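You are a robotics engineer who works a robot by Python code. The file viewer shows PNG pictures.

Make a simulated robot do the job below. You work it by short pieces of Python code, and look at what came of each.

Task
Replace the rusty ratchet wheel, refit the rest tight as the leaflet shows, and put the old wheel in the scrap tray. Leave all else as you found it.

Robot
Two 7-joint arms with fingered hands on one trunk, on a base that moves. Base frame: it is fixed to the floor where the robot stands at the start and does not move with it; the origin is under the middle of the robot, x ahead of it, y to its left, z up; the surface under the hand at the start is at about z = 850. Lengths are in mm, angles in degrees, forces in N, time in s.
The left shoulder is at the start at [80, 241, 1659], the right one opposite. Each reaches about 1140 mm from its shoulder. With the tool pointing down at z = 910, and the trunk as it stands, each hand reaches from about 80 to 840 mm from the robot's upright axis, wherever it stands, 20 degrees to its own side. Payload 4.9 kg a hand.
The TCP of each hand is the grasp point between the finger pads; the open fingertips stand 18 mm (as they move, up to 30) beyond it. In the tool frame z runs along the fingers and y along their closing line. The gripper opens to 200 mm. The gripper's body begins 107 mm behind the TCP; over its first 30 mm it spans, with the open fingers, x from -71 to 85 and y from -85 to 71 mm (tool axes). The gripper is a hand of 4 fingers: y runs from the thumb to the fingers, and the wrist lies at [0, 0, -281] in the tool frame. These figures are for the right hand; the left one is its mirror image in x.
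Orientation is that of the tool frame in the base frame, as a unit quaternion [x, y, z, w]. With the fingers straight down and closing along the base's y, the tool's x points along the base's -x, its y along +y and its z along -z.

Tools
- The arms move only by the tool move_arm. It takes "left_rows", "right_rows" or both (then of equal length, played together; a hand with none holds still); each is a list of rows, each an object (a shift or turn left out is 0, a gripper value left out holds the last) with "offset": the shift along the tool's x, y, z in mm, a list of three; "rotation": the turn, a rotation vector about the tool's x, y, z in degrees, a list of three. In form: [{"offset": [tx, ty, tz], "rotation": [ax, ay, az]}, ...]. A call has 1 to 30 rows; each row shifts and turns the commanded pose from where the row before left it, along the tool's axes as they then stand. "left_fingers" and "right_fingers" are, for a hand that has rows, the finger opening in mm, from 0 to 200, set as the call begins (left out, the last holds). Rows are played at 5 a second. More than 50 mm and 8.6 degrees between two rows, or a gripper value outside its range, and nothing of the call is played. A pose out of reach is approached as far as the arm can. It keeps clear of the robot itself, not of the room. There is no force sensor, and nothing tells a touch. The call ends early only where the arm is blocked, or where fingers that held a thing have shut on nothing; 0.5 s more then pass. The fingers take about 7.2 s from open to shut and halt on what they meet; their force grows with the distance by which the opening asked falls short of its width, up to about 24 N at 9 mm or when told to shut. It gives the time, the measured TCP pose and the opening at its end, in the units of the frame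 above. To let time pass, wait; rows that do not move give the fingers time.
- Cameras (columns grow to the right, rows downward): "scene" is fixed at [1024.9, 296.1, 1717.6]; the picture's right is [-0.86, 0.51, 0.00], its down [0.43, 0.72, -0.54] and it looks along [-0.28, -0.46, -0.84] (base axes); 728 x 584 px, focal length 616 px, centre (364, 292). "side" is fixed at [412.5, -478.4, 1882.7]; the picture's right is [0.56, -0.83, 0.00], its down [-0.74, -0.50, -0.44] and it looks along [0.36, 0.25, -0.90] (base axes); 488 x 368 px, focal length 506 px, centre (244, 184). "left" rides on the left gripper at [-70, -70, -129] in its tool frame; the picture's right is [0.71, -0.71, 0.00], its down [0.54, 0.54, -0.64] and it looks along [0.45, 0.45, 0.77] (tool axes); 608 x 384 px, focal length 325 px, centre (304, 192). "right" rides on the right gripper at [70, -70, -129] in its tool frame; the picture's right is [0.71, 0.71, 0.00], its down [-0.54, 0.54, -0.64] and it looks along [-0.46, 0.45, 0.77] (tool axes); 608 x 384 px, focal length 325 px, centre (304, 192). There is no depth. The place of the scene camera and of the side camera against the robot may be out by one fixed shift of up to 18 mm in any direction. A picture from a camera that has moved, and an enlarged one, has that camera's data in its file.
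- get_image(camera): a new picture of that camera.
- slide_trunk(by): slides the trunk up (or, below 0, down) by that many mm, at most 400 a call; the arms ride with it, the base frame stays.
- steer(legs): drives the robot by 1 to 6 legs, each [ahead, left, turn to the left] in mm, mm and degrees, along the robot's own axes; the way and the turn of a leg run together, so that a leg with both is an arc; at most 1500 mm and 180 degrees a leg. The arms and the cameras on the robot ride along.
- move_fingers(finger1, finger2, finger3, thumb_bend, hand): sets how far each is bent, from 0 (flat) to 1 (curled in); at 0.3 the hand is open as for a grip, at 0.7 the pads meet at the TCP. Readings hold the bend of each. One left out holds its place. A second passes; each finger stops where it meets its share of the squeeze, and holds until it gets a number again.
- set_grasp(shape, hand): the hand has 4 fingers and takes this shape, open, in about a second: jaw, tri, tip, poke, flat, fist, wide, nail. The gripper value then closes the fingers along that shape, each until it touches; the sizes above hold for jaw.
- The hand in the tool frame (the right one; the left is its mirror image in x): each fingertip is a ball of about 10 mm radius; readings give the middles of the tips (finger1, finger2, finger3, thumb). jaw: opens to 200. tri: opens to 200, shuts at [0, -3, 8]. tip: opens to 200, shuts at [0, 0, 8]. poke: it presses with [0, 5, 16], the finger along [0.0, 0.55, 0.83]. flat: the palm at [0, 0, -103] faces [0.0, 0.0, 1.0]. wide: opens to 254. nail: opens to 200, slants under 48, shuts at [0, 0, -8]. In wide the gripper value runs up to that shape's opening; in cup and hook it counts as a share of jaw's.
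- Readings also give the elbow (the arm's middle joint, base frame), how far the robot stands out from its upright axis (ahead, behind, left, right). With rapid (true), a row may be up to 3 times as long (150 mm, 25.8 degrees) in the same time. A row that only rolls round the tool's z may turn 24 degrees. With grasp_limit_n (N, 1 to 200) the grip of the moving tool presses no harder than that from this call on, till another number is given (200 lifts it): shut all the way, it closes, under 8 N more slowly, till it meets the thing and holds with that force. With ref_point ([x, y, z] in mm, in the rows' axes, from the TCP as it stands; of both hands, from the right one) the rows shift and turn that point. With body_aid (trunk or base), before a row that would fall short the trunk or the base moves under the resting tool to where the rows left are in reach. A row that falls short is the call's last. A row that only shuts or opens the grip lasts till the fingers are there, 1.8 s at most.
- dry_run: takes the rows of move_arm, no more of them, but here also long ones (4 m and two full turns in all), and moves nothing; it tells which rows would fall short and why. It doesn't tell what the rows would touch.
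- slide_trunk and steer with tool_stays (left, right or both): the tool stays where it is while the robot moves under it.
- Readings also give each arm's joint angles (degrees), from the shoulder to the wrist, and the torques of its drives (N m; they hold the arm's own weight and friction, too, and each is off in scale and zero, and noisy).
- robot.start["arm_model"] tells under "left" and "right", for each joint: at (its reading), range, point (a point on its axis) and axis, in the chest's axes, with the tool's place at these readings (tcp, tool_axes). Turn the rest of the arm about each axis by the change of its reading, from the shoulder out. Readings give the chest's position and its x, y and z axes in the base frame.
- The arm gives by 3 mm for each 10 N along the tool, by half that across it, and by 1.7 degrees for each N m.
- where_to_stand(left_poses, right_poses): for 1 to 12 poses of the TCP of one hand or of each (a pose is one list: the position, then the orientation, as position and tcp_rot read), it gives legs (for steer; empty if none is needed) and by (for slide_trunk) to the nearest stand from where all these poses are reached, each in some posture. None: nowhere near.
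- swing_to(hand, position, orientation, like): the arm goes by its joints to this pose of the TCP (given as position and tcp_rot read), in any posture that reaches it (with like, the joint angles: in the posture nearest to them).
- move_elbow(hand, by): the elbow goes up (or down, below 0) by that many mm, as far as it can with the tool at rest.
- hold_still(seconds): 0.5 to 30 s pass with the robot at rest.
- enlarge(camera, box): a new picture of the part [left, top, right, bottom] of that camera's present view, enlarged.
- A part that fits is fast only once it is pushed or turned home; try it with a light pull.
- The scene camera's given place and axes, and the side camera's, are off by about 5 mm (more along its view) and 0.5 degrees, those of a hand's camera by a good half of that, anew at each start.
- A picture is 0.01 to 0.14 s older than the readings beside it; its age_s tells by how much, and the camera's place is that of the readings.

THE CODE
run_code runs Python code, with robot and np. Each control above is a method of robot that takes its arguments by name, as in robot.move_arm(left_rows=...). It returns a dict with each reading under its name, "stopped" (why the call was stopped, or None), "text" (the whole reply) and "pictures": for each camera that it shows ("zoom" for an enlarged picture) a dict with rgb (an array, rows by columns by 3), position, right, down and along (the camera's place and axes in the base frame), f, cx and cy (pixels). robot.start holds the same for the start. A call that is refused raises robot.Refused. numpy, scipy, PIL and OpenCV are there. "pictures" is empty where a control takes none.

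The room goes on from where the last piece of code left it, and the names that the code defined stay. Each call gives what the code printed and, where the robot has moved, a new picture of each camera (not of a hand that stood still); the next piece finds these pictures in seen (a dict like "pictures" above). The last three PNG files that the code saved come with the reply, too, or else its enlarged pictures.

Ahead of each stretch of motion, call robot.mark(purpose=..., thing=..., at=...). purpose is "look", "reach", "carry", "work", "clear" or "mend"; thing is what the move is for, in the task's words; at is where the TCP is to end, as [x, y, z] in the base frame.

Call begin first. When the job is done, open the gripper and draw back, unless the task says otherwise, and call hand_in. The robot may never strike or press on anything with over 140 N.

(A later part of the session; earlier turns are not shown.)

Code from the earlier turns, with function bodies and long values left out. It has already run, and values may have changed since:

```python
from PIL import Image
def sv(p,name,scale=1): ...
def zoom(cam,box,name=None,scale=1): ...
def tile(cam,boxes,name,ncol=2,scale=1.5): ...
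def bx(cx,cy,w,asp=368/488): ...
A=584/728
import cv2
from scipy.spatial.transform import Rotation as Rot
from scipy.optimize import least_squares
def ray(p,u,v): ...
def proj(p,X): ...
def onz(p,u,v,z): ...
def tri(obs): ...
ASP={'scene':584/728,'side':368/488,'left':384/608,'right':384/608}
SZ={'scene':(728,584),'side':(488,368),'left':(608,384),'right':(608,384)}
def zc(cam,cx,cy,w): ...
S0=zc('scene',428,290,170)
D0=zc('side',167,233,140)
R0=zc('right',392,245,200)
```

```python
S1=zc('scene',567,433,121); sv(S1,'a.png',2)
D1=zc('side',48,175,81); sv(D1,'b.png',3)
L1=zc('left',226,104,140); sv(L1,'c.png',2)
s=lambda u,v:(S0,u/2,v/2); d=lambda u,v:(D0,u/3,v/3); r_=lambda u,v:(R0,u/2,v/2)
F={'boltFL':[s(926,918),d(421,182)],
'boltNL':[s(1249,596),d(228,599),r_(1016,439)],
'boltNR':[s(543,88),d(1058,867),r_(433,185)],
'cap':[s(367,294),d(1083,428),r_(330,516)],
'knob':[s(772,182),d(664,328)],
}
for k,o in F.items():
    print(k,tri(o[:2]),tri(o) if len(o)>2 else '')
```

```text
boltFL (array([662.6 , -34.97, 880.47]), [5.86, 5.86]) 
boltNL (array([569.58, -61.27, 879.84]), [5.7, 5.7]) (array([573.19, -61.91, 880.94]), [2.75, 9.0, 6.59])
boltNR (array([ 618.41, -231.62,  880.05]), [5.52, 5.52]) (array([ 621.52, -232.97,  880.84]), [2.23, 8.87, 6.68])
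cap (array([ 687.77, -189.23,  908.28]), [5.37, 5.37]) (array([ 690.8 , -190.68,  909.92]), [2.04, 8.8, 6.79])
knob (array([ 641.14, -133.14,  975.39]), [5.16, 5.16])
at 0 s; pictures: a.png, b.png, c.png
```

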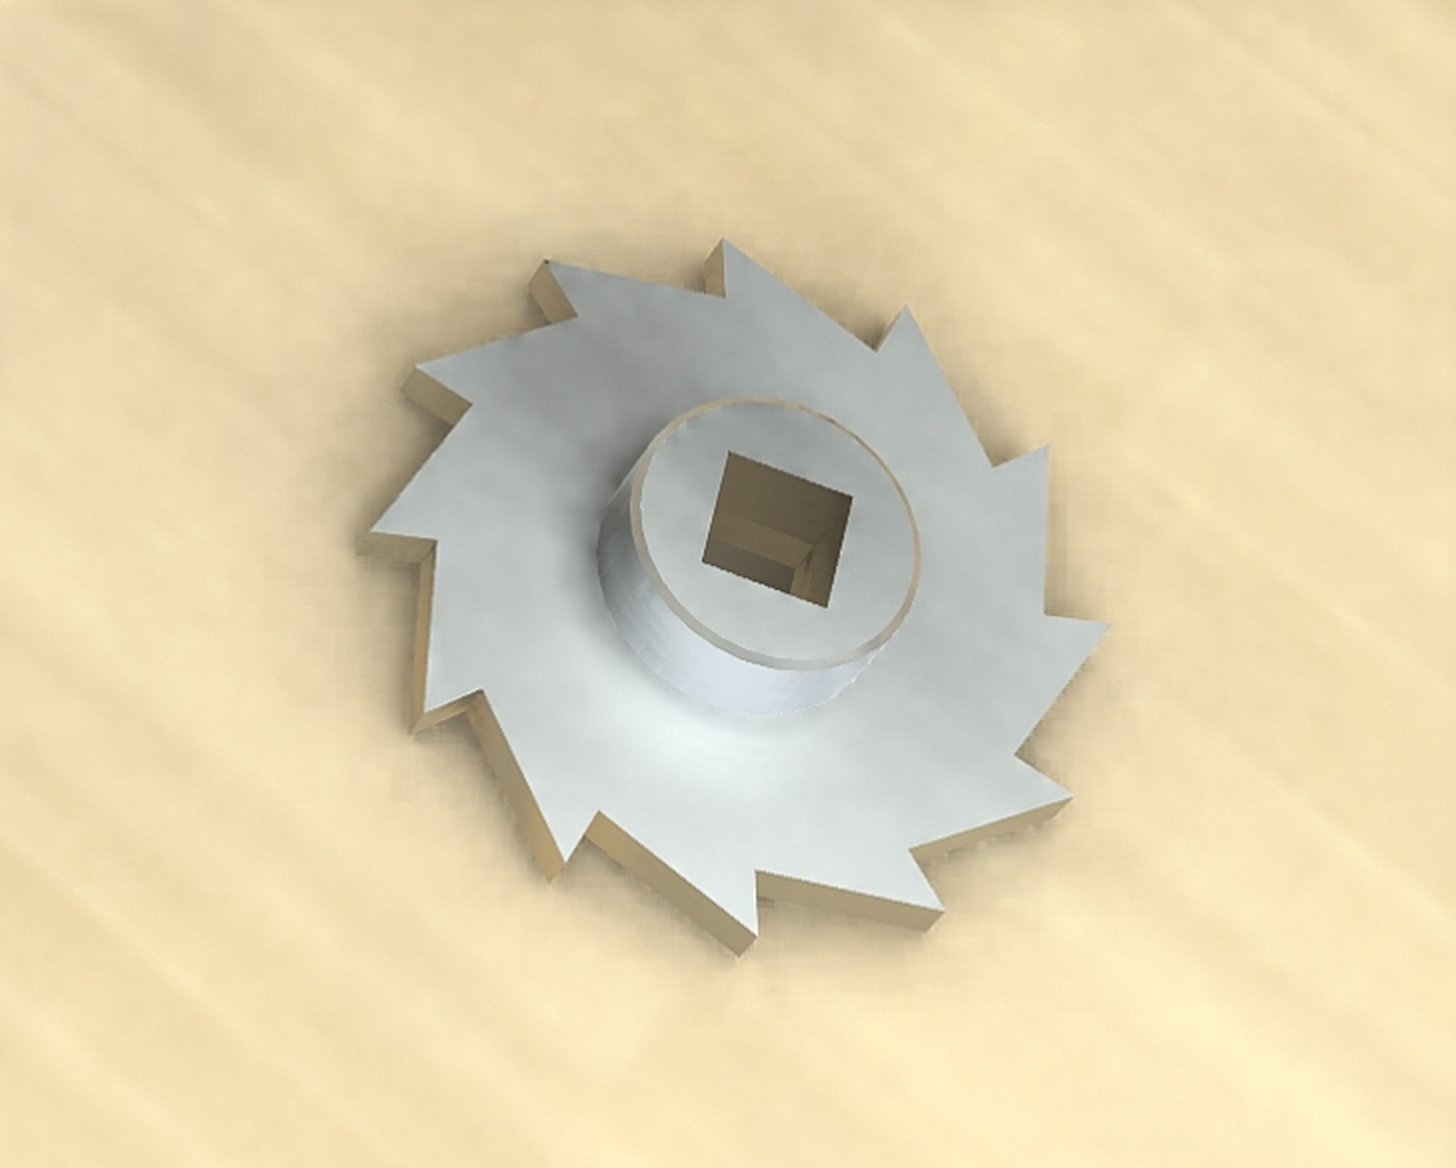

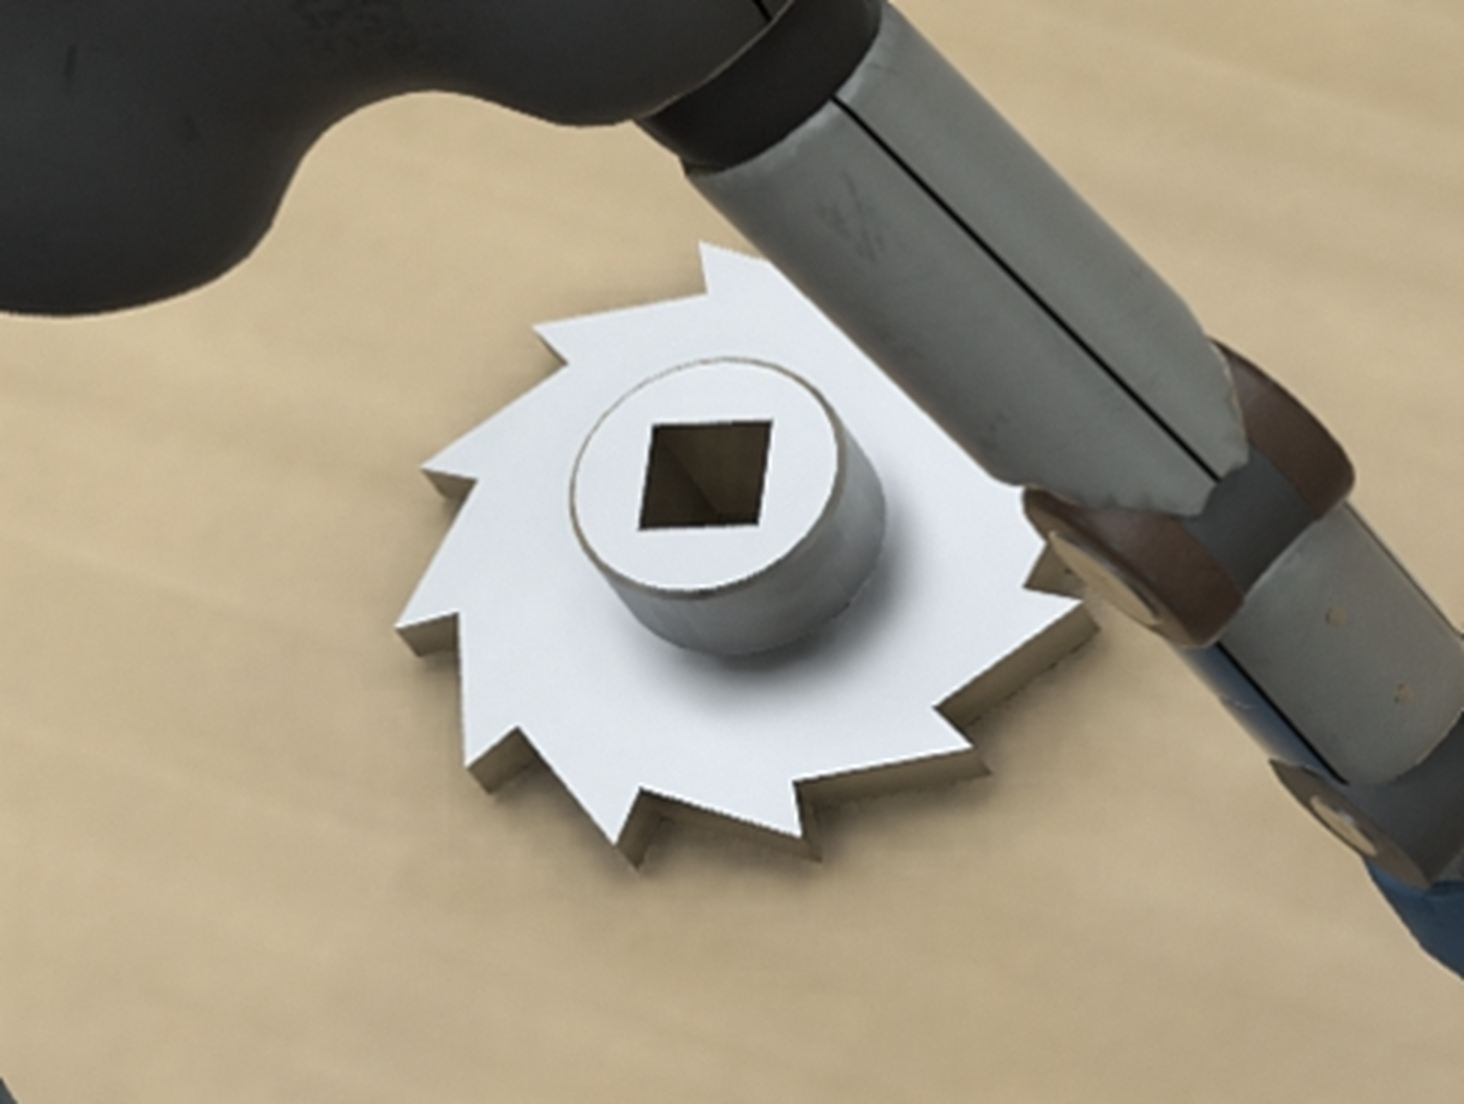

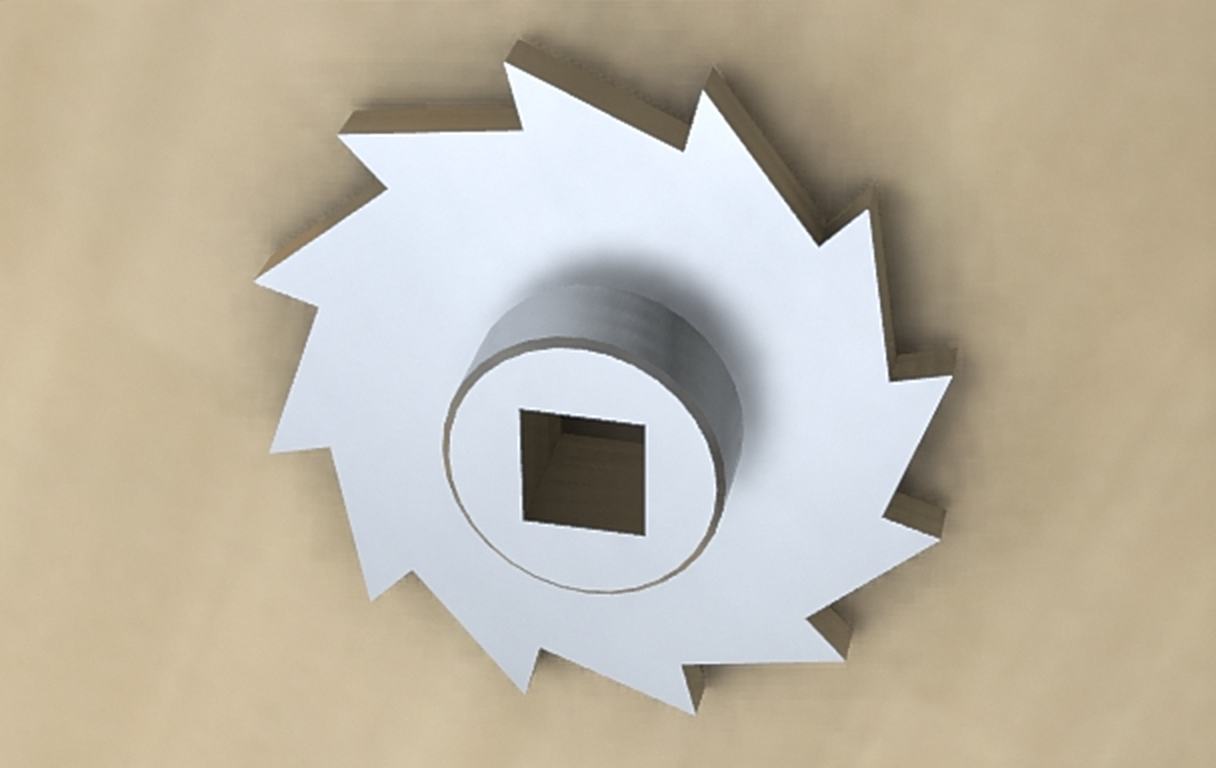

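```python
tipsS=[(724,238),(906,305),(1049,445),(1110,625),(1074,797),(944,911),(757,936),(565,863),(425,712),(370,531),(416,366),(547,260)]
sqS=[(729,451),(853,496),(828,608),(702,562)]
tipsL=[(504,62),(703,90),(868,209),(952,376),(940,539),(846,661),(695,714),(526,694),(371,601),(270,452),(254,281),(338,134)]
sqL=[(520,408),(645,425),(645,536),(523,520)]
tipsD=[(699,241),(532,326),(420,467),(395,628),(467,767),(615,845),(801,836),(972,746),(1082,601)]
sqD=[(653,424),(773,419),(758,524),(639,530)]
def fitc(P):
    P=np.array(P)[:,:2];A=np.c_[2*P,np.ones(len(P))];x=np.linalg.lstsq(A,(P**2).sum(1),rcond=None)[0]
    return x[:2],np.sqrt(x[2]+x[0]**2+x[1]**2)
OBS=[] # (name, cam, poseid, pic, u, v, sigma px)
for nm,p,sc,T,Q in (('scene',S1,2,tipsS,sqS),('left',L1,2,tipsL,sqL),('side',D1,3,tipsD,sqD)):
    P=np.array([onz(p,u/sc,v/sc,856) for u,v in T]);c,r=fitc(P)
    a=np.degrees(np.arctan2(P[:,1]-c[1],P[:,0]-c[0]))%360
    Pq=np.array([onz(p,u/sc,v/sc,872) for u,v in Q]);cq=Pq.mean(0)
    aq=np.degrees(np.arctan2(Pq[:,1]-cq[1],Pq[:,0]-cq[0]))%360
    print(nm,c,r,a,'\n',cq,aq,np.linalg.norm(Pq-np.roll(Pq,1,0),axis=1))
```

```text
scene [610.78 179.54] 43.95973798475092 [231.47 201.66 171.57 141.47 111.44  81.59  51.64  21.6  351.46 321.5  291.46 261.21] 
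 [610.54 179.43 872.  ] [262.   172.06  82.27 351.86] [14.88 14.86 14.87 14.98]
left [600.64 167.71] 44.432783426417444 [321.8  291.77 261.77 231.64 201.7  171.64 141.59 111.82  81.76  51.66  21.63 351.55] 
 [600.65 167.82 872.  ] [351.27 261.72 171.4   81.66] [15.05 14.92 15.03 14.97]
side [597.05 184.1 ] 44.30234392528645 [ 52.09  81.98 111.85 141.63 171.84 201.91 231.86 261.87 291.76] 
 [597.19 184.16 872.  ] [ 82.04 351.78 261.88 172.5 ] [14.9  14.89 14.75 14.66]
at 0 s; pictures: none, as the robot has not moved
```

```python
OBS=[]
def add(name,cam,pid,p,u,v,sig=1.0): OBS.append((name,cam,pid,{k:p[k] for k in ('position','right','down','along','f','cx','cy')},u,v,sig))
for nm,p,sc,T,Q in (('scene',S1,2,tipsS,sqS),('left',L1,2,tipsL,sqL),('side',D1,3,tipsD,sqD)):
    P=np.array([onz(p,u/sc,v/sc,856) for u,v in T]);c,r=fitc(P)
    a=np.degrees(np.arctan2(P[:,1]-c[1],P[:,0]-c[0]))%360
    for (u,v),aa in zip(T,a): add('nt%d'%(round((aa-21.7)/30)%12),nm,0,p,u/sc,v/sc)
    Pq=np.array([onz(p,u/sc,v/sc,872) for u,v in Q]);cq=Pq.mean(0)
    aq=np.degrees(np.arctan2(Pq[:,1]-cq[1],Pq[:,0]-cq[0]))%360
    for (u,v),aa in zip(Q,aq): add('nq%d'%(round((aa-81.7)/90)%4),nm,0,p,u/sc,v/sc)
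F['footFR_o']=[s(46,492),d(1338,318),r_(88,459)]
F['footFR_i']=[s(190,607),d(1165,264)]
F['footFL_i']=[s(672,993),d(622,97)]
F['footFL_o']=[s(837,1122),d(453,47)]
F['footNL_o']=[s(1397,552),d(116,770),r_(1141,324)]
F['footNL_i']=[s(1237,440),d(297,829),r_(1026,268)]
for k,o in F.items():
    for (p,u,v),cam in zip(o,('scene','side','right')): add(k,cam,0,p,u,v,2.0 if k.startswith('foot') else 1.0)
def Rcam(p): 
    M=np.stack([p['right'],p['down'],p['along']],1).astype(float);U,_,V=np.linalg.svd(M);return U@V
CAL={c:np.zeros(6) for c in ('scene','side','left','right')}
def corr(p,cam,c=None,e=None):
    c=CAL[cam] if c is None else c
    R=Rcam(p);pos=np.array(p['position'],float)+R@c[:3];R=R@Rot.from_rotvec(np.radians(c[3:])).as_matrix()
    if e is not None: pos=pos+e[:3];R=Rot.from_rotvec(np.radians(e[3:])).as_matrix()@R
    q=dict(p);q.update(position=pos,right=R[:,0],down=R[:,1],along=R[:,2]);return q
LEVEL=[['nt%d'%i for i in range(12)],['nq%d'%i for i in range(4)],['boltFL','boltNL','boltNR']]
KNOWN={}
RS=Rcam(S0);RD=Rcam(D0)
def BA(verbose=True):
    global PTS,PE
    names=sorted({o[0] for o in OBS});cams=list(CAL);pids=sorted({(o[1],o[2]) for o in OBS if o[1] in('left','right')})
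    X0=[]
    for n in names:
        ob=[(corr(o[3],o[1]),o[4],o[5]) for o in OBS if o[0]==n]
        X0.append(KNOWN[n][0] if n in KNOWN else tri(ob)[0])
    x0=np.r_[np.concatenate([CAL[c] for c in cams]),np.zeros(3),np.zeros(6*len(pids)),np.ravel(X0)]
    groups={}
    for o in OBS: groups.setdefault((o[1],o[2],o[3]['f'],o[3]['cx'],o[3]['cy']),[]).append(o)
    def un(x):
        return {c:x[6*i:6*i+6] for i,c in enumerate(cams)},x[24:27],{k:x[27+6*i:33+6*i] for i,k in enumerate(pids)},dict(zip(names,x[27+6*len(pids):].reshape(-1,3)))
    def res(x):
        C,sh,E,X=un(x);r=[]
        for k,g in groups.items():
            q=corr(g[0][3],k[0],C[k[0]],E.get(k[:2]))
            r.append(((proj(q,[X[o[0]] for o in g])-np.array([o[4:6] for o in g]))/np.array([[o[6]] for o in g])).ravel())
        for c,R in(('scene',RS),('side',RD)):
            r.append((C[c][:3]-R.T@sh)/np.array([3.5,3.5,6]));r.append(C[c][3:]/0.35)
        r.append(sh/8)
        for c in('left','right'): r.append(C[c][:3]/np.array([2,2,3]));r.append(C[c][3:]/0.2)
        for e in E.values(): r.append(e[:3]/0.3);r.append(e[3:]/0.07)
        for L in LEVEL:
            z=np.array([X[n][2] for n in L if n in X]);r.append((z-z.mean())/0.1)
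        for n,(P,sg) in KNOWN.items():
            if n in X: r.append((X[n]-P)/sg)
        for f in EXTRA: r.append(np.ravel(f(C,E,X)))
        return np.concatenate(r)
    sol=least_squares(res,x0)
    C,sh,E,X=un(sol.x);CAL.update(C);PTS=X;PE=E
    cov=np.linalg.inv(sol.jac.T@sol.jac);sd=un(np.sqrt(np.diag(cov)))
    if verbose:
        print('rms',np.sqrt(np.mean(sol.fun**2)),'max',np.abs(sol.fun).max(),'shift',sh)
        for c in cams: print(c,C[c])
        for n in names:
            if not n.startswith(('nt','foot','nq')): print(n,X[n],sd[3][n])
    return sol
EXTRA=[]
sol=BA()
print(np.mean([PTS['nt%d'%i] for i in range(12)],0),np.mean([PTS['nq%d'%i] for i in range(4)],0))
for i in range(3):
    g=robot.get_image(camera='left');print(g.get('left_fingertips'),g.get('left_position'),g.keys())
sv(g['pictures']['left'],'a.png',2.4)
sv(robot.get_image(camera='right')['pictures']['right'],'b.png',2.4)
sv(zc('scene',580,290,240),'c.png',2)
```

```text
rms 0.29465824558987236 max 1.2136105625059297 shift [-1.28 -8.01 -0.71]
scene [-1.85 -8.83  8.24  0.19  0.08 -0.22]
side [ 6.79  3.61  2.84  0.14  0.38 -0.02]
left [-2.43 -0.56 -0.01  0.1  -0.14 -0.05]
right [ 0.73 -1.29 -3.61  0.1   0.2  -0.02]
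boltFL [663.69 -47.88 888.89] [1.86 2.   2.61]
boltNL [571.94 -73.9  888.89] [1.85 1.97 2.61]
boltNR [ 619.8  -242.52  888.89] [1.85 1.77 2.61]
cap [ 688.41 -200.3   916.72] [1.9  1.81 2.52]
knob [ 642.28 -144.85  982.69] [1.86 1.86 2.37]
[604.75 166.99 860.08] [604.74 166.91 876.23]
None None dict_keys(['stopped', 'text', 'taken', 'pictures'])
None None dict_keys(['stopped', 'text', 'taken', 'pictures'])
None None dict_keys(['stopped', 'text', 'taken', 'pictures'])
at 0 s; pictures: a.png, b.png, c.png
```

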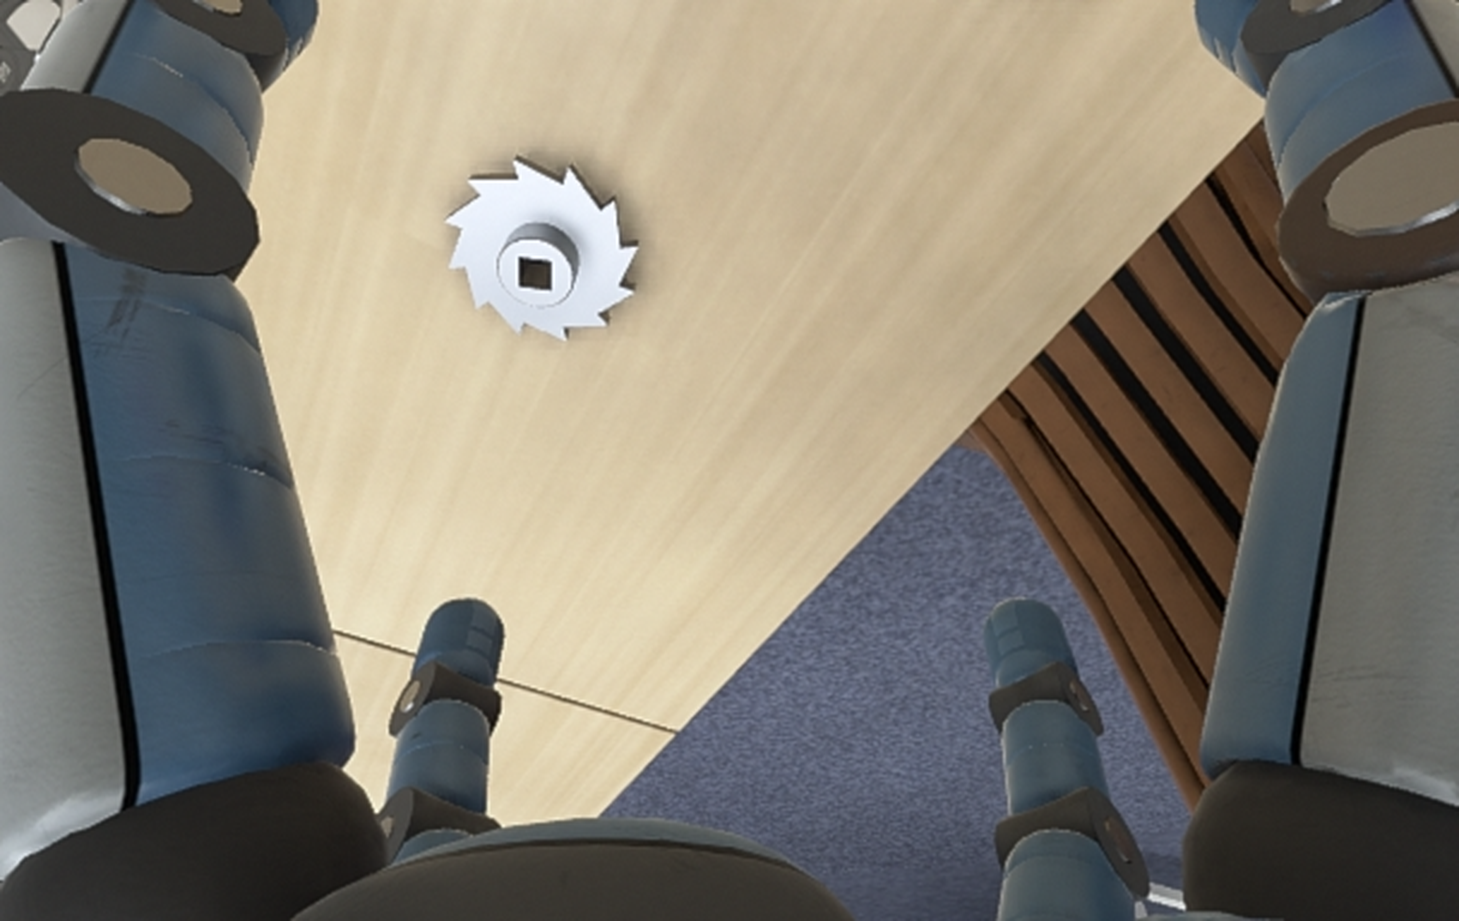

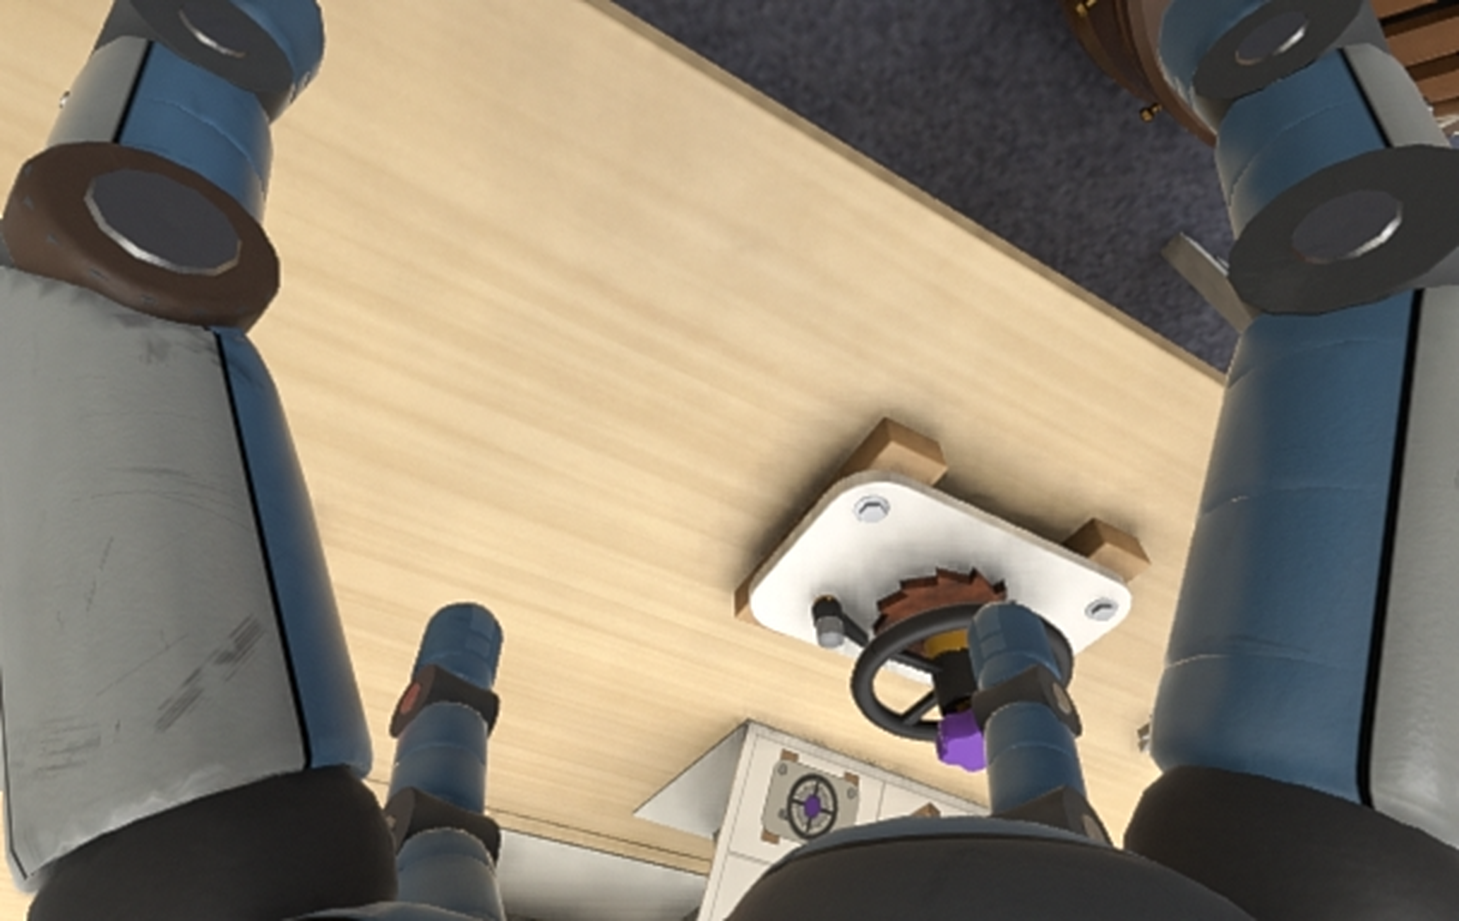

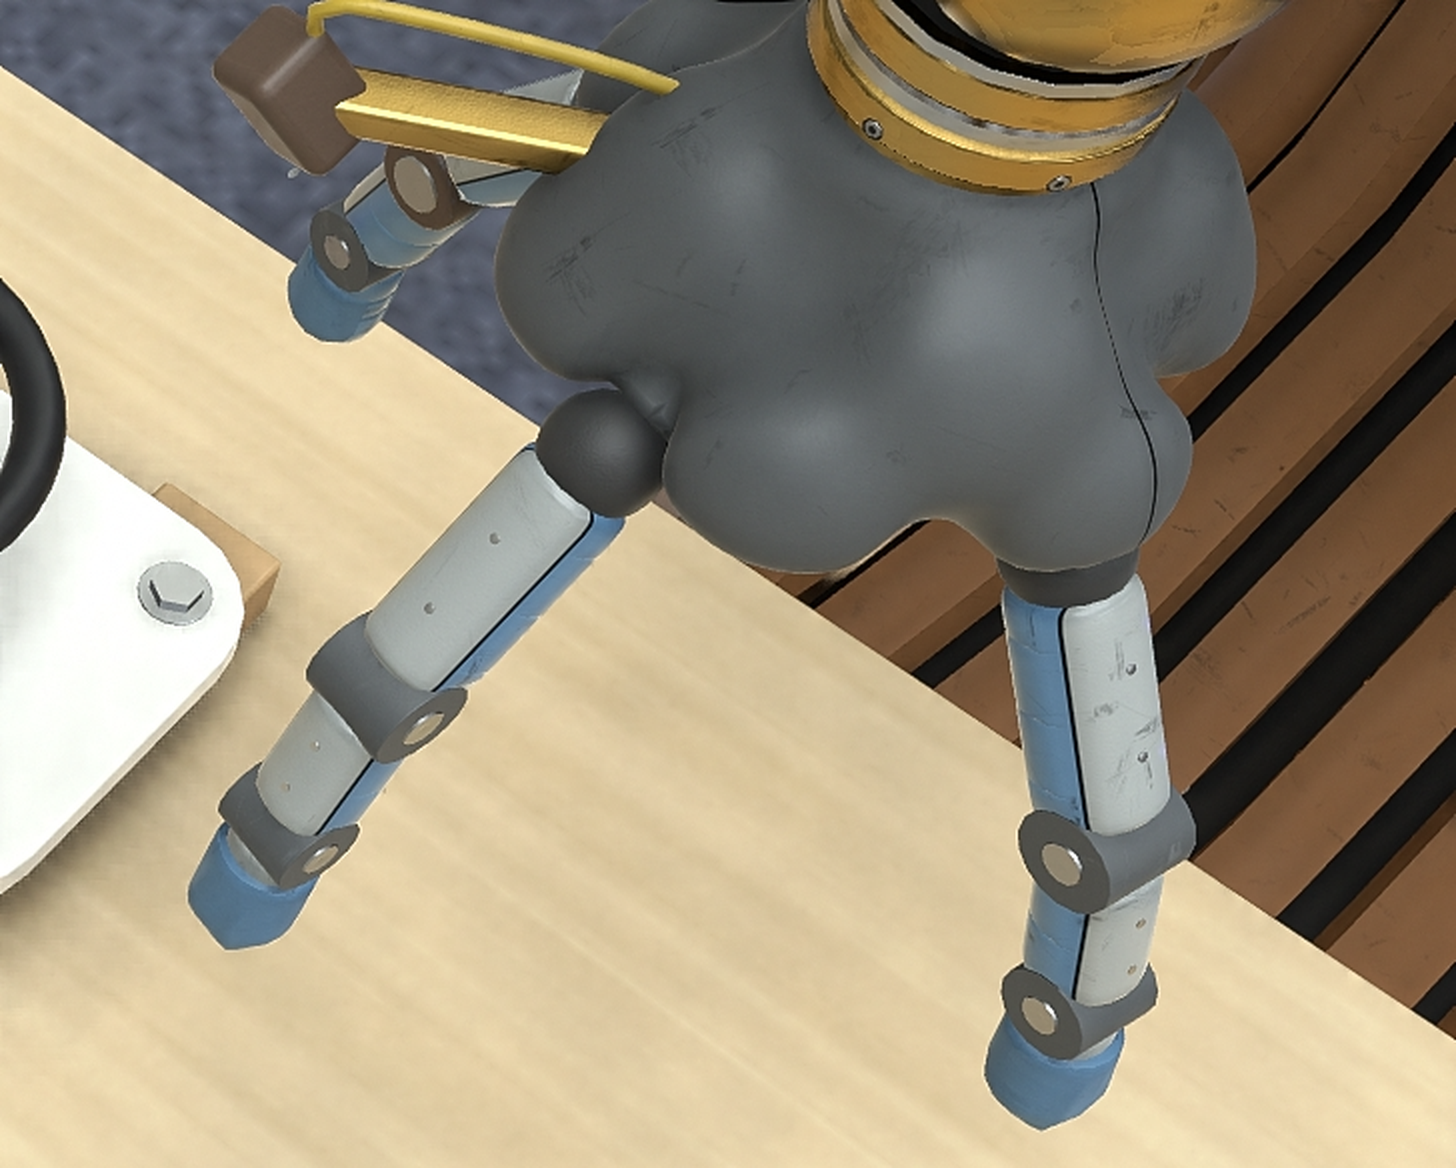

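```python
ST=robot.start
def pose(h,st=None):
    st=st or ST;return np.array(st[h+'_position'],float),Rot.from_quat(st[h+'_tcp_rot'])
def tipsW(h,st=None):
    st=st or ST;p,R=pose(h,st);return p+R.apply(np.array(st[h+'_fingertips'],float))
def cur(cam): return corr(robot.get_image(camera=cam)['pictures'][cam],cam)
def zat(cam,X,w):
    u,v=proj(cur(cam),X);return zc(cam,u,v,w)
def canvas(p,sc): 
    return cv2.resize(p['rgb'].astype(np.uint8),None,fx=sc,fy=sc,interpolation=cv2.INTER_CUBIC)
def poly(im,q,P,sc,col=(0,255,0),closed=True):
    uv=(proj(q,P)*sc-0.5)*16
    cv2.polylines(im,[np.round(uv).astype(np.int32)],closed,col,1,cv2.LINE_AA,4)
def circ(c,z,r,n=72):
    t=np.linspace(0,2*np.pi,n,endpoint=False);return np.c_[c[0]+r*np.cos(t),c[1]+r*np.sin(t),np.full(n,z)]
def ball(q,X,r=10):
    d=X-q['position'];d/=np.linalg.norm(d);a=np.cross(d,[0.3,0.1,1]);a/=np.linalg.norm(a);b=np.cross(d,a)
    t=np.linspace(0,2*np.pi,48,endpoint=False)[:,None];return X+r*(a*np.cos(t)+b*np.sin(t))
def mosaic(ims,name,ncol):
    h=max(i.shape[0] for i in ims);w=max(i.shape[1] for i in ims);nr=(len(ims)+ncol-1)//ncol
    T=np.zeros((h*nr,w*ncol,3),np.uint8)
    for k,i in enumerate(ims): T[(k//ncol)*h:(k//ncol)*h+i.shape[0],(k%ncol)*w:(k%ncol)*w+i.shape[1]]=i
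    Image.fromarray(T).save(name)
def patch(cam,X,mm=50,px=360):
    q0=cur(cam);dist=(X-q0['position'])@q0['along']
    w=max(SZ[cam][0]/6,mm*q0['f']/dist/ASP[cam]*1.1)
    p=zat(cam,X,min(w,SZ[cam][0]-1));q=corr(p,cam);uv=proj(q,X);k=px/(mm*q['f']/dist)
    M=np.array([[k,0,px/2-k*uv[0]+0.5*k-0.5],[0,k,px/2-k*uv[1]+0.5*k-0.5]])
    o=dict(p);o['rgb']=cv2.warpAffine(p['rgb'].astype(np.uint8),M,(px,px),flags=cv2.INTER_CUBIC)
    o['f']=p['f']*k;o['cx']=(p['cx']-uv[0])*k+px/2;o['cy']=(p['cy']-uv[1])*k+px/2
    return o
ims=[];TP=[]
for cam,h,i in [('scene','left',0),('scene','left',1),('scene','left',3),('scene','right',1),('scene','right',2),('scene','right',0),('side','left',3),('side','left',0),('left','left',1),('left','left',2),('right','right',1),('right','right',2)]:
    X=tipsW(h)[i];p=patch(cam,X);q=corr(p,cam);im=p['rgb'].copy();poly(im,q,ball(q,X),1);ims.append(im);TP.append((cam,h,i,p,X))
mosaic(ims,'a.png',4)
```

```text
at 0 s; pictures: a.png
```

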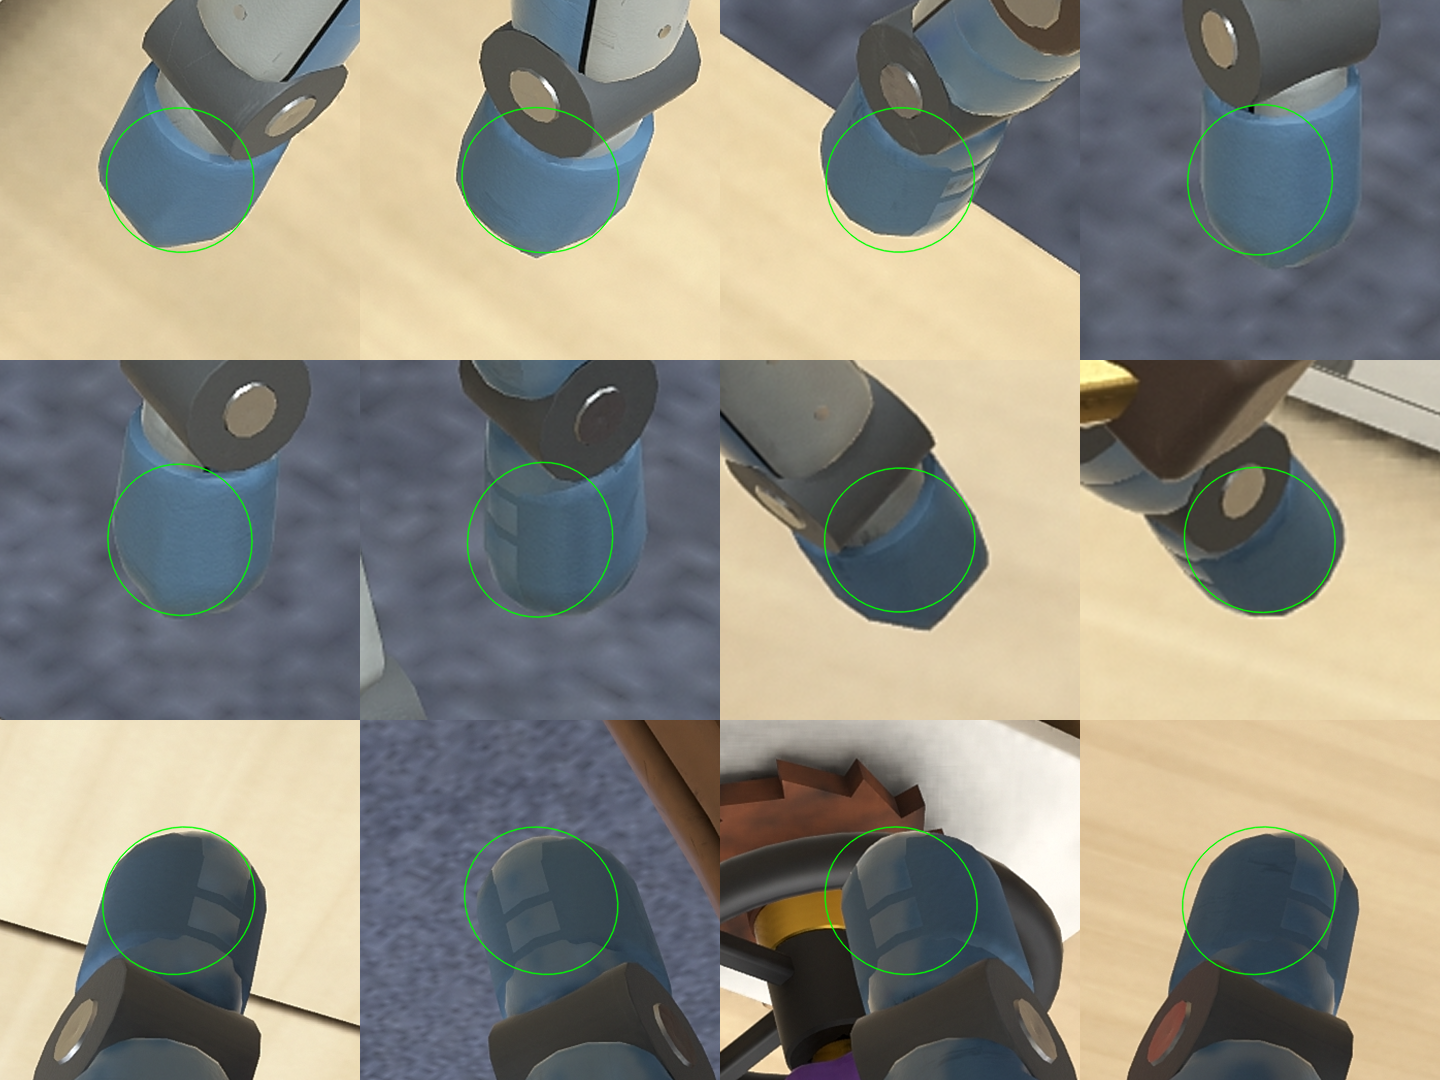

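```python
uvs=[(182,172),(183,176),(181,163),(200,186),(194,180),(202,177),(189,191),(181,183),(186,188),(196,188),(201,186),(198,188)]
for k,((cam,h,i,p,X),(u,v)) in enumerate(zip(TP,uvs)):
    n='foot_tip%s%d'%(h,i);KNOWN[n]=(X,0.6);add(n,cam,0,p,u,v,6)
sol=BA()
NW=np.mean([PTS['nq%d'%i] for i in range(4)],0)
print(np.mean([PTS['nt%d'%i] for i in range(12)],0),NW)
qS=corr(S0,'scene');qD=corr(D0,'side');qR=corr(R0,'right')
K=PTS['knob'].copy()
e=PTS['boltNL']-PTS['boltNR'];print('base long axis',np.degrees(np.arctan2(e[1],e[0])),'centre',(PTS['boltFL']+PTS['boltNR'])/2)
# table height from the lower tooth corners
qS1=corr(S1,'scene');qD1=corr(D1,'side');qL1=corr(L1,'left')
def zon(q,u,v,xy):
    o,d=ray(q,u,v);t=((np.array(xy[:2])-o[:2])@d[:2])/(d[:2]@d[:2]);P=o+t*d;return round(P[2],2),round(np.linalg.norm(P[:2]-xy[:2]),2)
print('table',zon(qD1,822/3,861/3,PTS['nt7']),zon(qD1,992/3,772/3,PTS['nt8']),zon(qS1,740/2,958/2,PTS['nt1']),zon(qL1,519/2,39/2,PTS['nt10']))
# knob lobes
for q,sc,L in((qS,2,[(787,84),(891,153),(872,250),(752,282),(652,207),(675,113)]),(qD,3,[(652,225),(760,258),(778,362),(681,430),(570,400),(553,299)])):
    P=np.array([onz(q,u/sc,v/sc,K[2]) for u,v in L]);c=P.mean(0);print(c,np.linalg.norm(P-c,axis=1),np.degrees(np.arctan2(*(P-c)[:,1::-1].T))%60)
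def over(cam,X,items,mm=160,px=720):
    p=patch(cam,np.array(X,float),mm,px);q=corr(p,cam);im=p['rgb'].copy()
    for it in items: poly(im,q,it,1)
    return im,q
its=[circ(K,K[2]-1.5,22),circ(K,K[2]-14,22),circ(K,960,17),circ(K,926,17),circ(K,913,17),circ(K,897,17),circ(K,897,44)]
mosaic([over(c,[K[0],K[1],935],its,140)[0] for c in('scene','side','right')]+[over('left',NW,[circ(NW,NW[2]-0.8,17),circ(NW,NW[2]-16,17)],110)[0]],'a.png',2)
```

```text
rms 0.36513596720936314 max 1.7640057294739004 shift [-0.82 -6.48  1.79]
scene [-1.42 -7.95  4.69  0.16 -0.06 -0.26]
side [ 6.    1.55 -1.7   0.1   0.52 -0.15]
left [-3.53 -1.21  0.26  0.14 -0.11 -0.08]
right [-1.54 -2.09 -3.86  0.08  0.23 -0.03]
boltFL [665.22 -47.74 887.41] [0.6  0.57 0.92]
boltNL [573.18 -74.   887.41] [0.64 0.56 0.92]
boltNR [ 621.47 -243.32  887.4 ] [0.61 0.61 0.91]
cap [ 690.31 -200.8   915.39] [0.58 0.62 0.9 ]
knob [ 643.85 -144.95  981.91] [0.56 0.59 0.89]
[605.65 167.88 858.31] [605.63 167.82 874.56]
base long axis 105.91902620332029 centre [ 643.35 -145.53  887.41]
table (np.float64(850.77), np.float64(0.2)) (np.float64(850.83), np.float64(0.27)) (np.float64(850.49), np.float64(0.23)) (np.float64(850.51), np.float64(0.32))
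[ 643.85 -145.25  981.91] [21.99 22.3  22.4  22.5  21.99 22.07] [48.72 45.52 47.11 47.35 44.63 46.41]
[ 643.82 -145.17  981.91] [21.29 21.79 22.13 20.56 21.82 22.05] [45.07 44.97 46.7  45.98 44.93 48.71]
at 0 s; pictures: a.png
```

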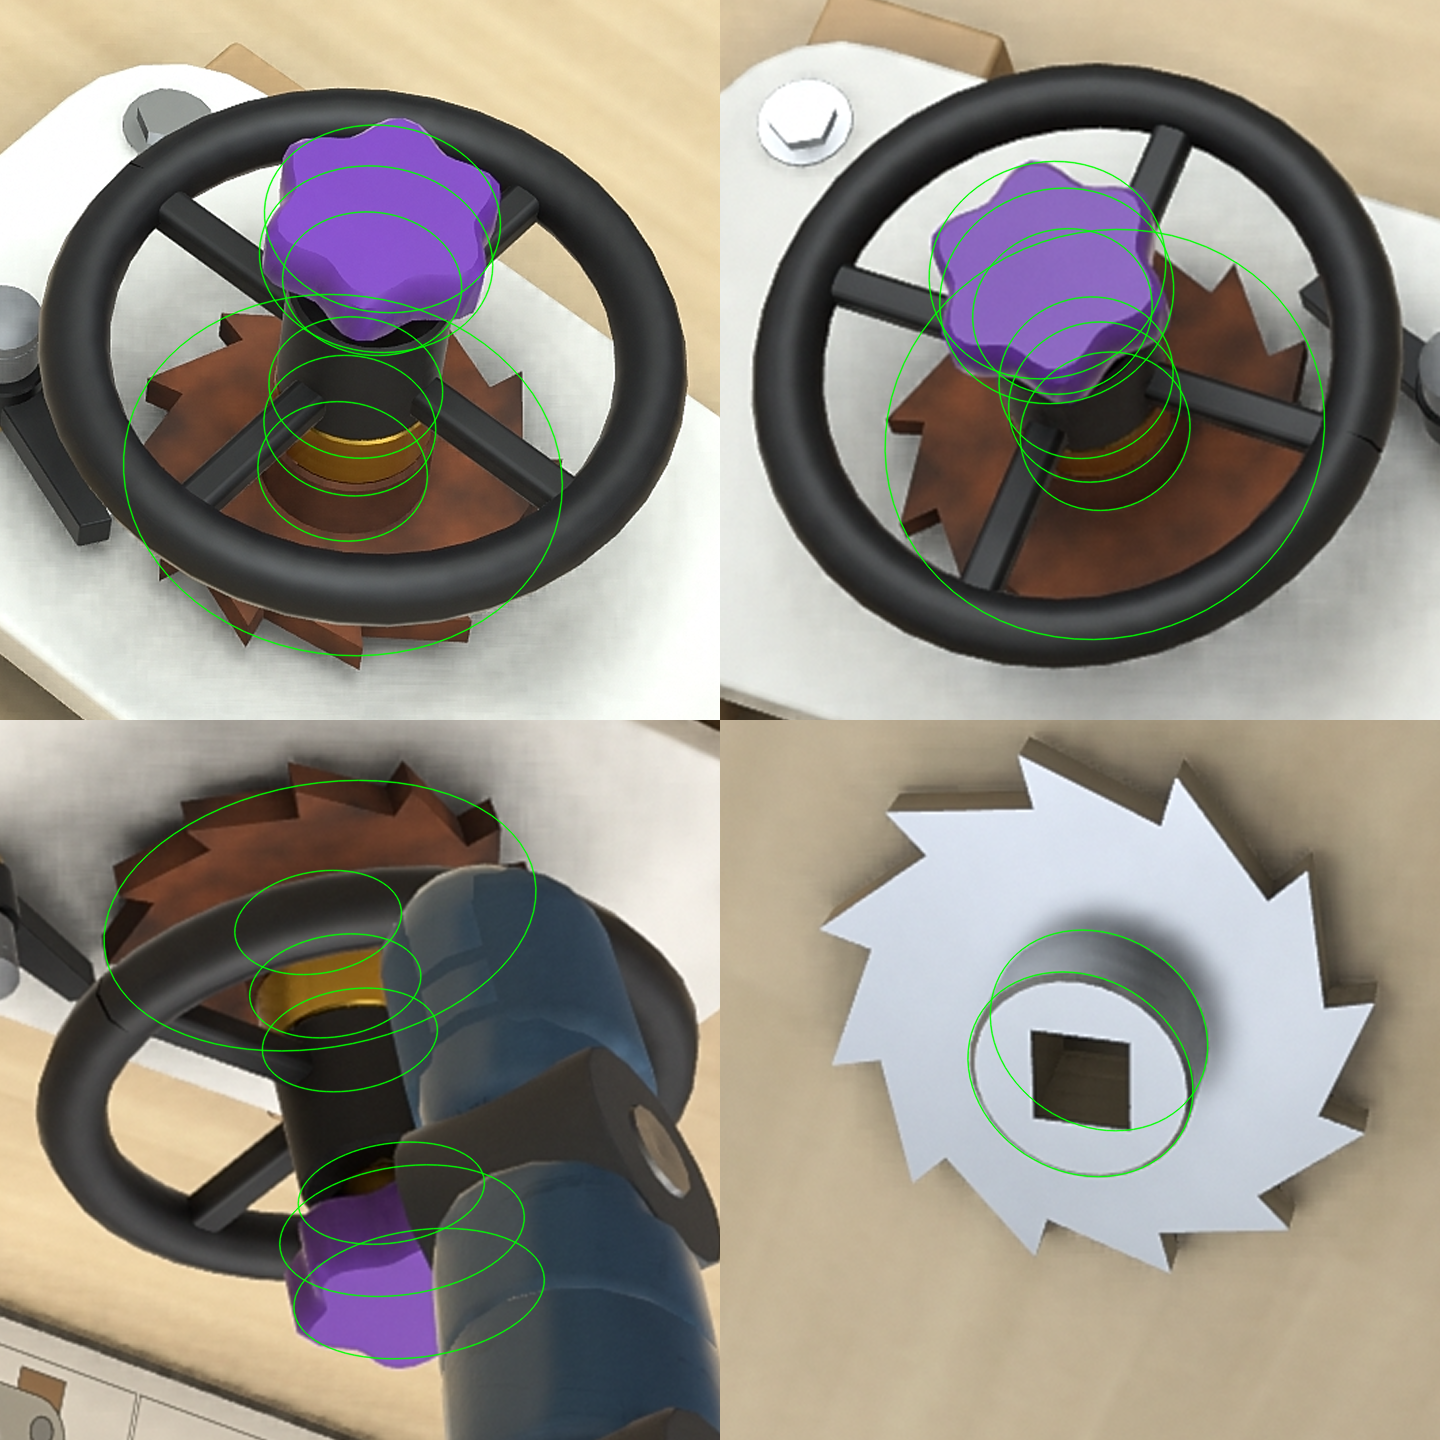

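```python
R0q=Rot.from_quat([0,1,0,0])
def RY(psi): return Rot.from_euler('z',psi,degrees=True)*R0q
CMD={h:list(pose(h)) for h in('left','right')}
YAW={'left':0.0,'right':0.0}
def ss(t,a=0,b=1):
    t=np.clip((t-a)/(b-a),0,1);return t*t*(3-2*t)
def mkrows(h,poses):
    p,R=CMD[h];rows=[]
    for P,Q in poses:
        rows.append({'offset':[float(x) for x in np.round(R.inv().apply(np.array(P)-p),4)],'rotation':[float(x) for x in np.round((R.inv()*Q).as_rotvec(degrees=True),4)]});p,R=np.array(P,float),Q
    return rows
def yaw_of(R): 
    y=R.apply([0,1,0]);return np.degrees(np.arctan2(y[1],y[0]))-90
def show(h):
    p,R=pose(h);print(h,'t',ST['clock'],'pos',p,'d',p-CMD[h][0],'drot',(R*CMD[h][1].inv()).as_rotvec(degrees=True),'open',ST[h+'_opening'],'stop',ST['stopped'])
    print('   tips',ST[h+'_fingertips'],'\n   q',ST[h+'_joint angles'],'tau',ST[h+'_joint torques'])
LOG=[]
def go(h,way,fingers=None,dry=False,**kw):
    """way: list of (x,y,z,yaw)"""
    global ST
    poses=[(np.array(w[:3],float),RY(w[3]) if len(w)==4 else w[4]) for w in way]
    a={h+'_rows':mkrows(h,poses)}
    if dry: print(robot.dry_run(**a)['text']);return
    if fingers is not None: a[h+'_fingers']=fingers
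    ST=robot.move_arm(**a,**kw);CMD[h]=list(poses[-1]);YAW[h]=way[-1][3];LOG.append((h,poses[-1],ST));show(h)
SH=np.array([643.7,-145.2])
p0=CMD['left'][0];N=30;way=[]
for t in np.arange(1,N+1)/N:
    xy=p0[:2]+(SH-p0[:2])*ss(t,0,0.75);z=p0[2]+(991-p0[2])*ss(t,0.45,1)
    way.append((*xy,z,-254*t))
go('left',way,dry=True)
go('left',[(*SH,1030,-127),(*SH,991,-254),(*SH,991,-154),(*SH,991,-54),(*SH,991,46)],dry=True)
```

```text
every row is in reach
left fingertips at the last pose, as now bent (base frame): [[612.0, -39.0, 983.0], [536.0, -175.0, 983.0], [672.0, -250.0, 983.0], [748.0, -115.0, 984.0]]
every row is in reach
left fingertips at the last pose, as now bent (base frame): [[719.0, -66.0, 984.0], [564.0, -68.0, 983.0], [566.0, -224.0, 983.0], [722.0, -221.0, 984.0]]
at 0 s; pictures: scene, side
```

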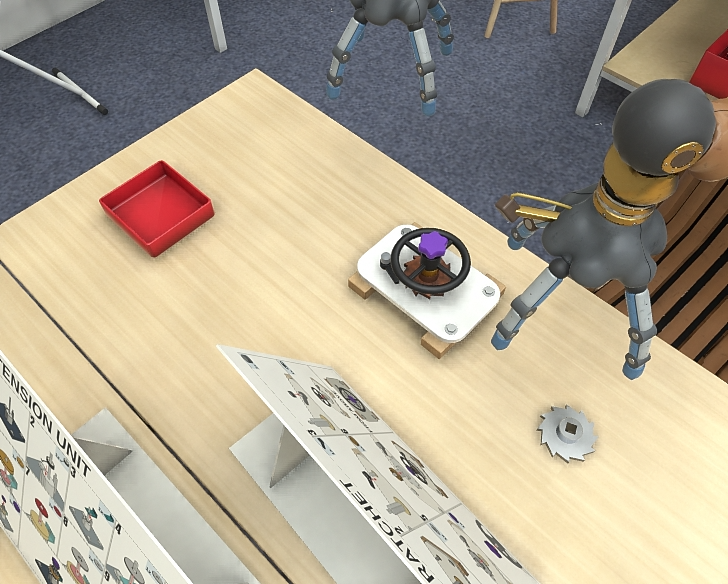

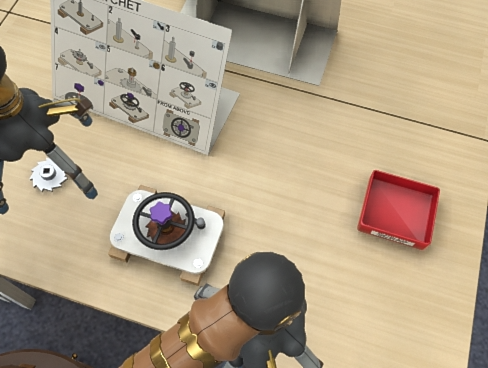

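```python
qd=cur('side');qs=cur('scene')
print('leaflet foot',onz(qd,208,153,851),onz(qd,100,124,851),'table edge',onz(qd,60,309,851),onz(qd,160,332,851),onz(qs,255,69,851),onz(qs,727,380,851))
robot.mark(purpose='reach',thing='knob',at=[643.7,-145.2,991])
go('left',way,fingers=62)
def look(X,cams,items=(),mm=100,name='a.png',px=720):
    global LQ
    out=[over(c,X,items,mm,px) for c in cams];LQ={c:o[1] for c,o in zip(cams,out)};mosaic([o[0] for o in out],name,2)
look([*SH,975],['scene','side','left'],[circ(SH,980.5,22.5)])
```

```text
leaflet foot [856.76 -95.06 851.  ] [775.1  166.18 851.  ] table edge [394.62 -60.25 851.  ] [ 472.3  -255.39  851.  ] [ 644.2  -817.13  851.  ] [336.03 226.7  851.  ]
left t 7.2 pos [ 641.9 -144.9  992.5] d [-1.8  0.3  1.5] drot [-0.16 -0.02 -0.15] open 61.7 stop None
   tips [[-39.7, 0.9, 8.1], [-0.5, 40.2, 7.5], [40.1, 0.2, 7.7], [-0.1, -40.8, 8.6]] 
   q [-9.6, 36.5, -47.0, 62.7, 25.7, -89.3, -114.0] tau [0.56, 25.75, 4.82, 12.98, -0.21, -0.06, -0.15]
at 7 s; pictures: scene, left, side, a.png
```

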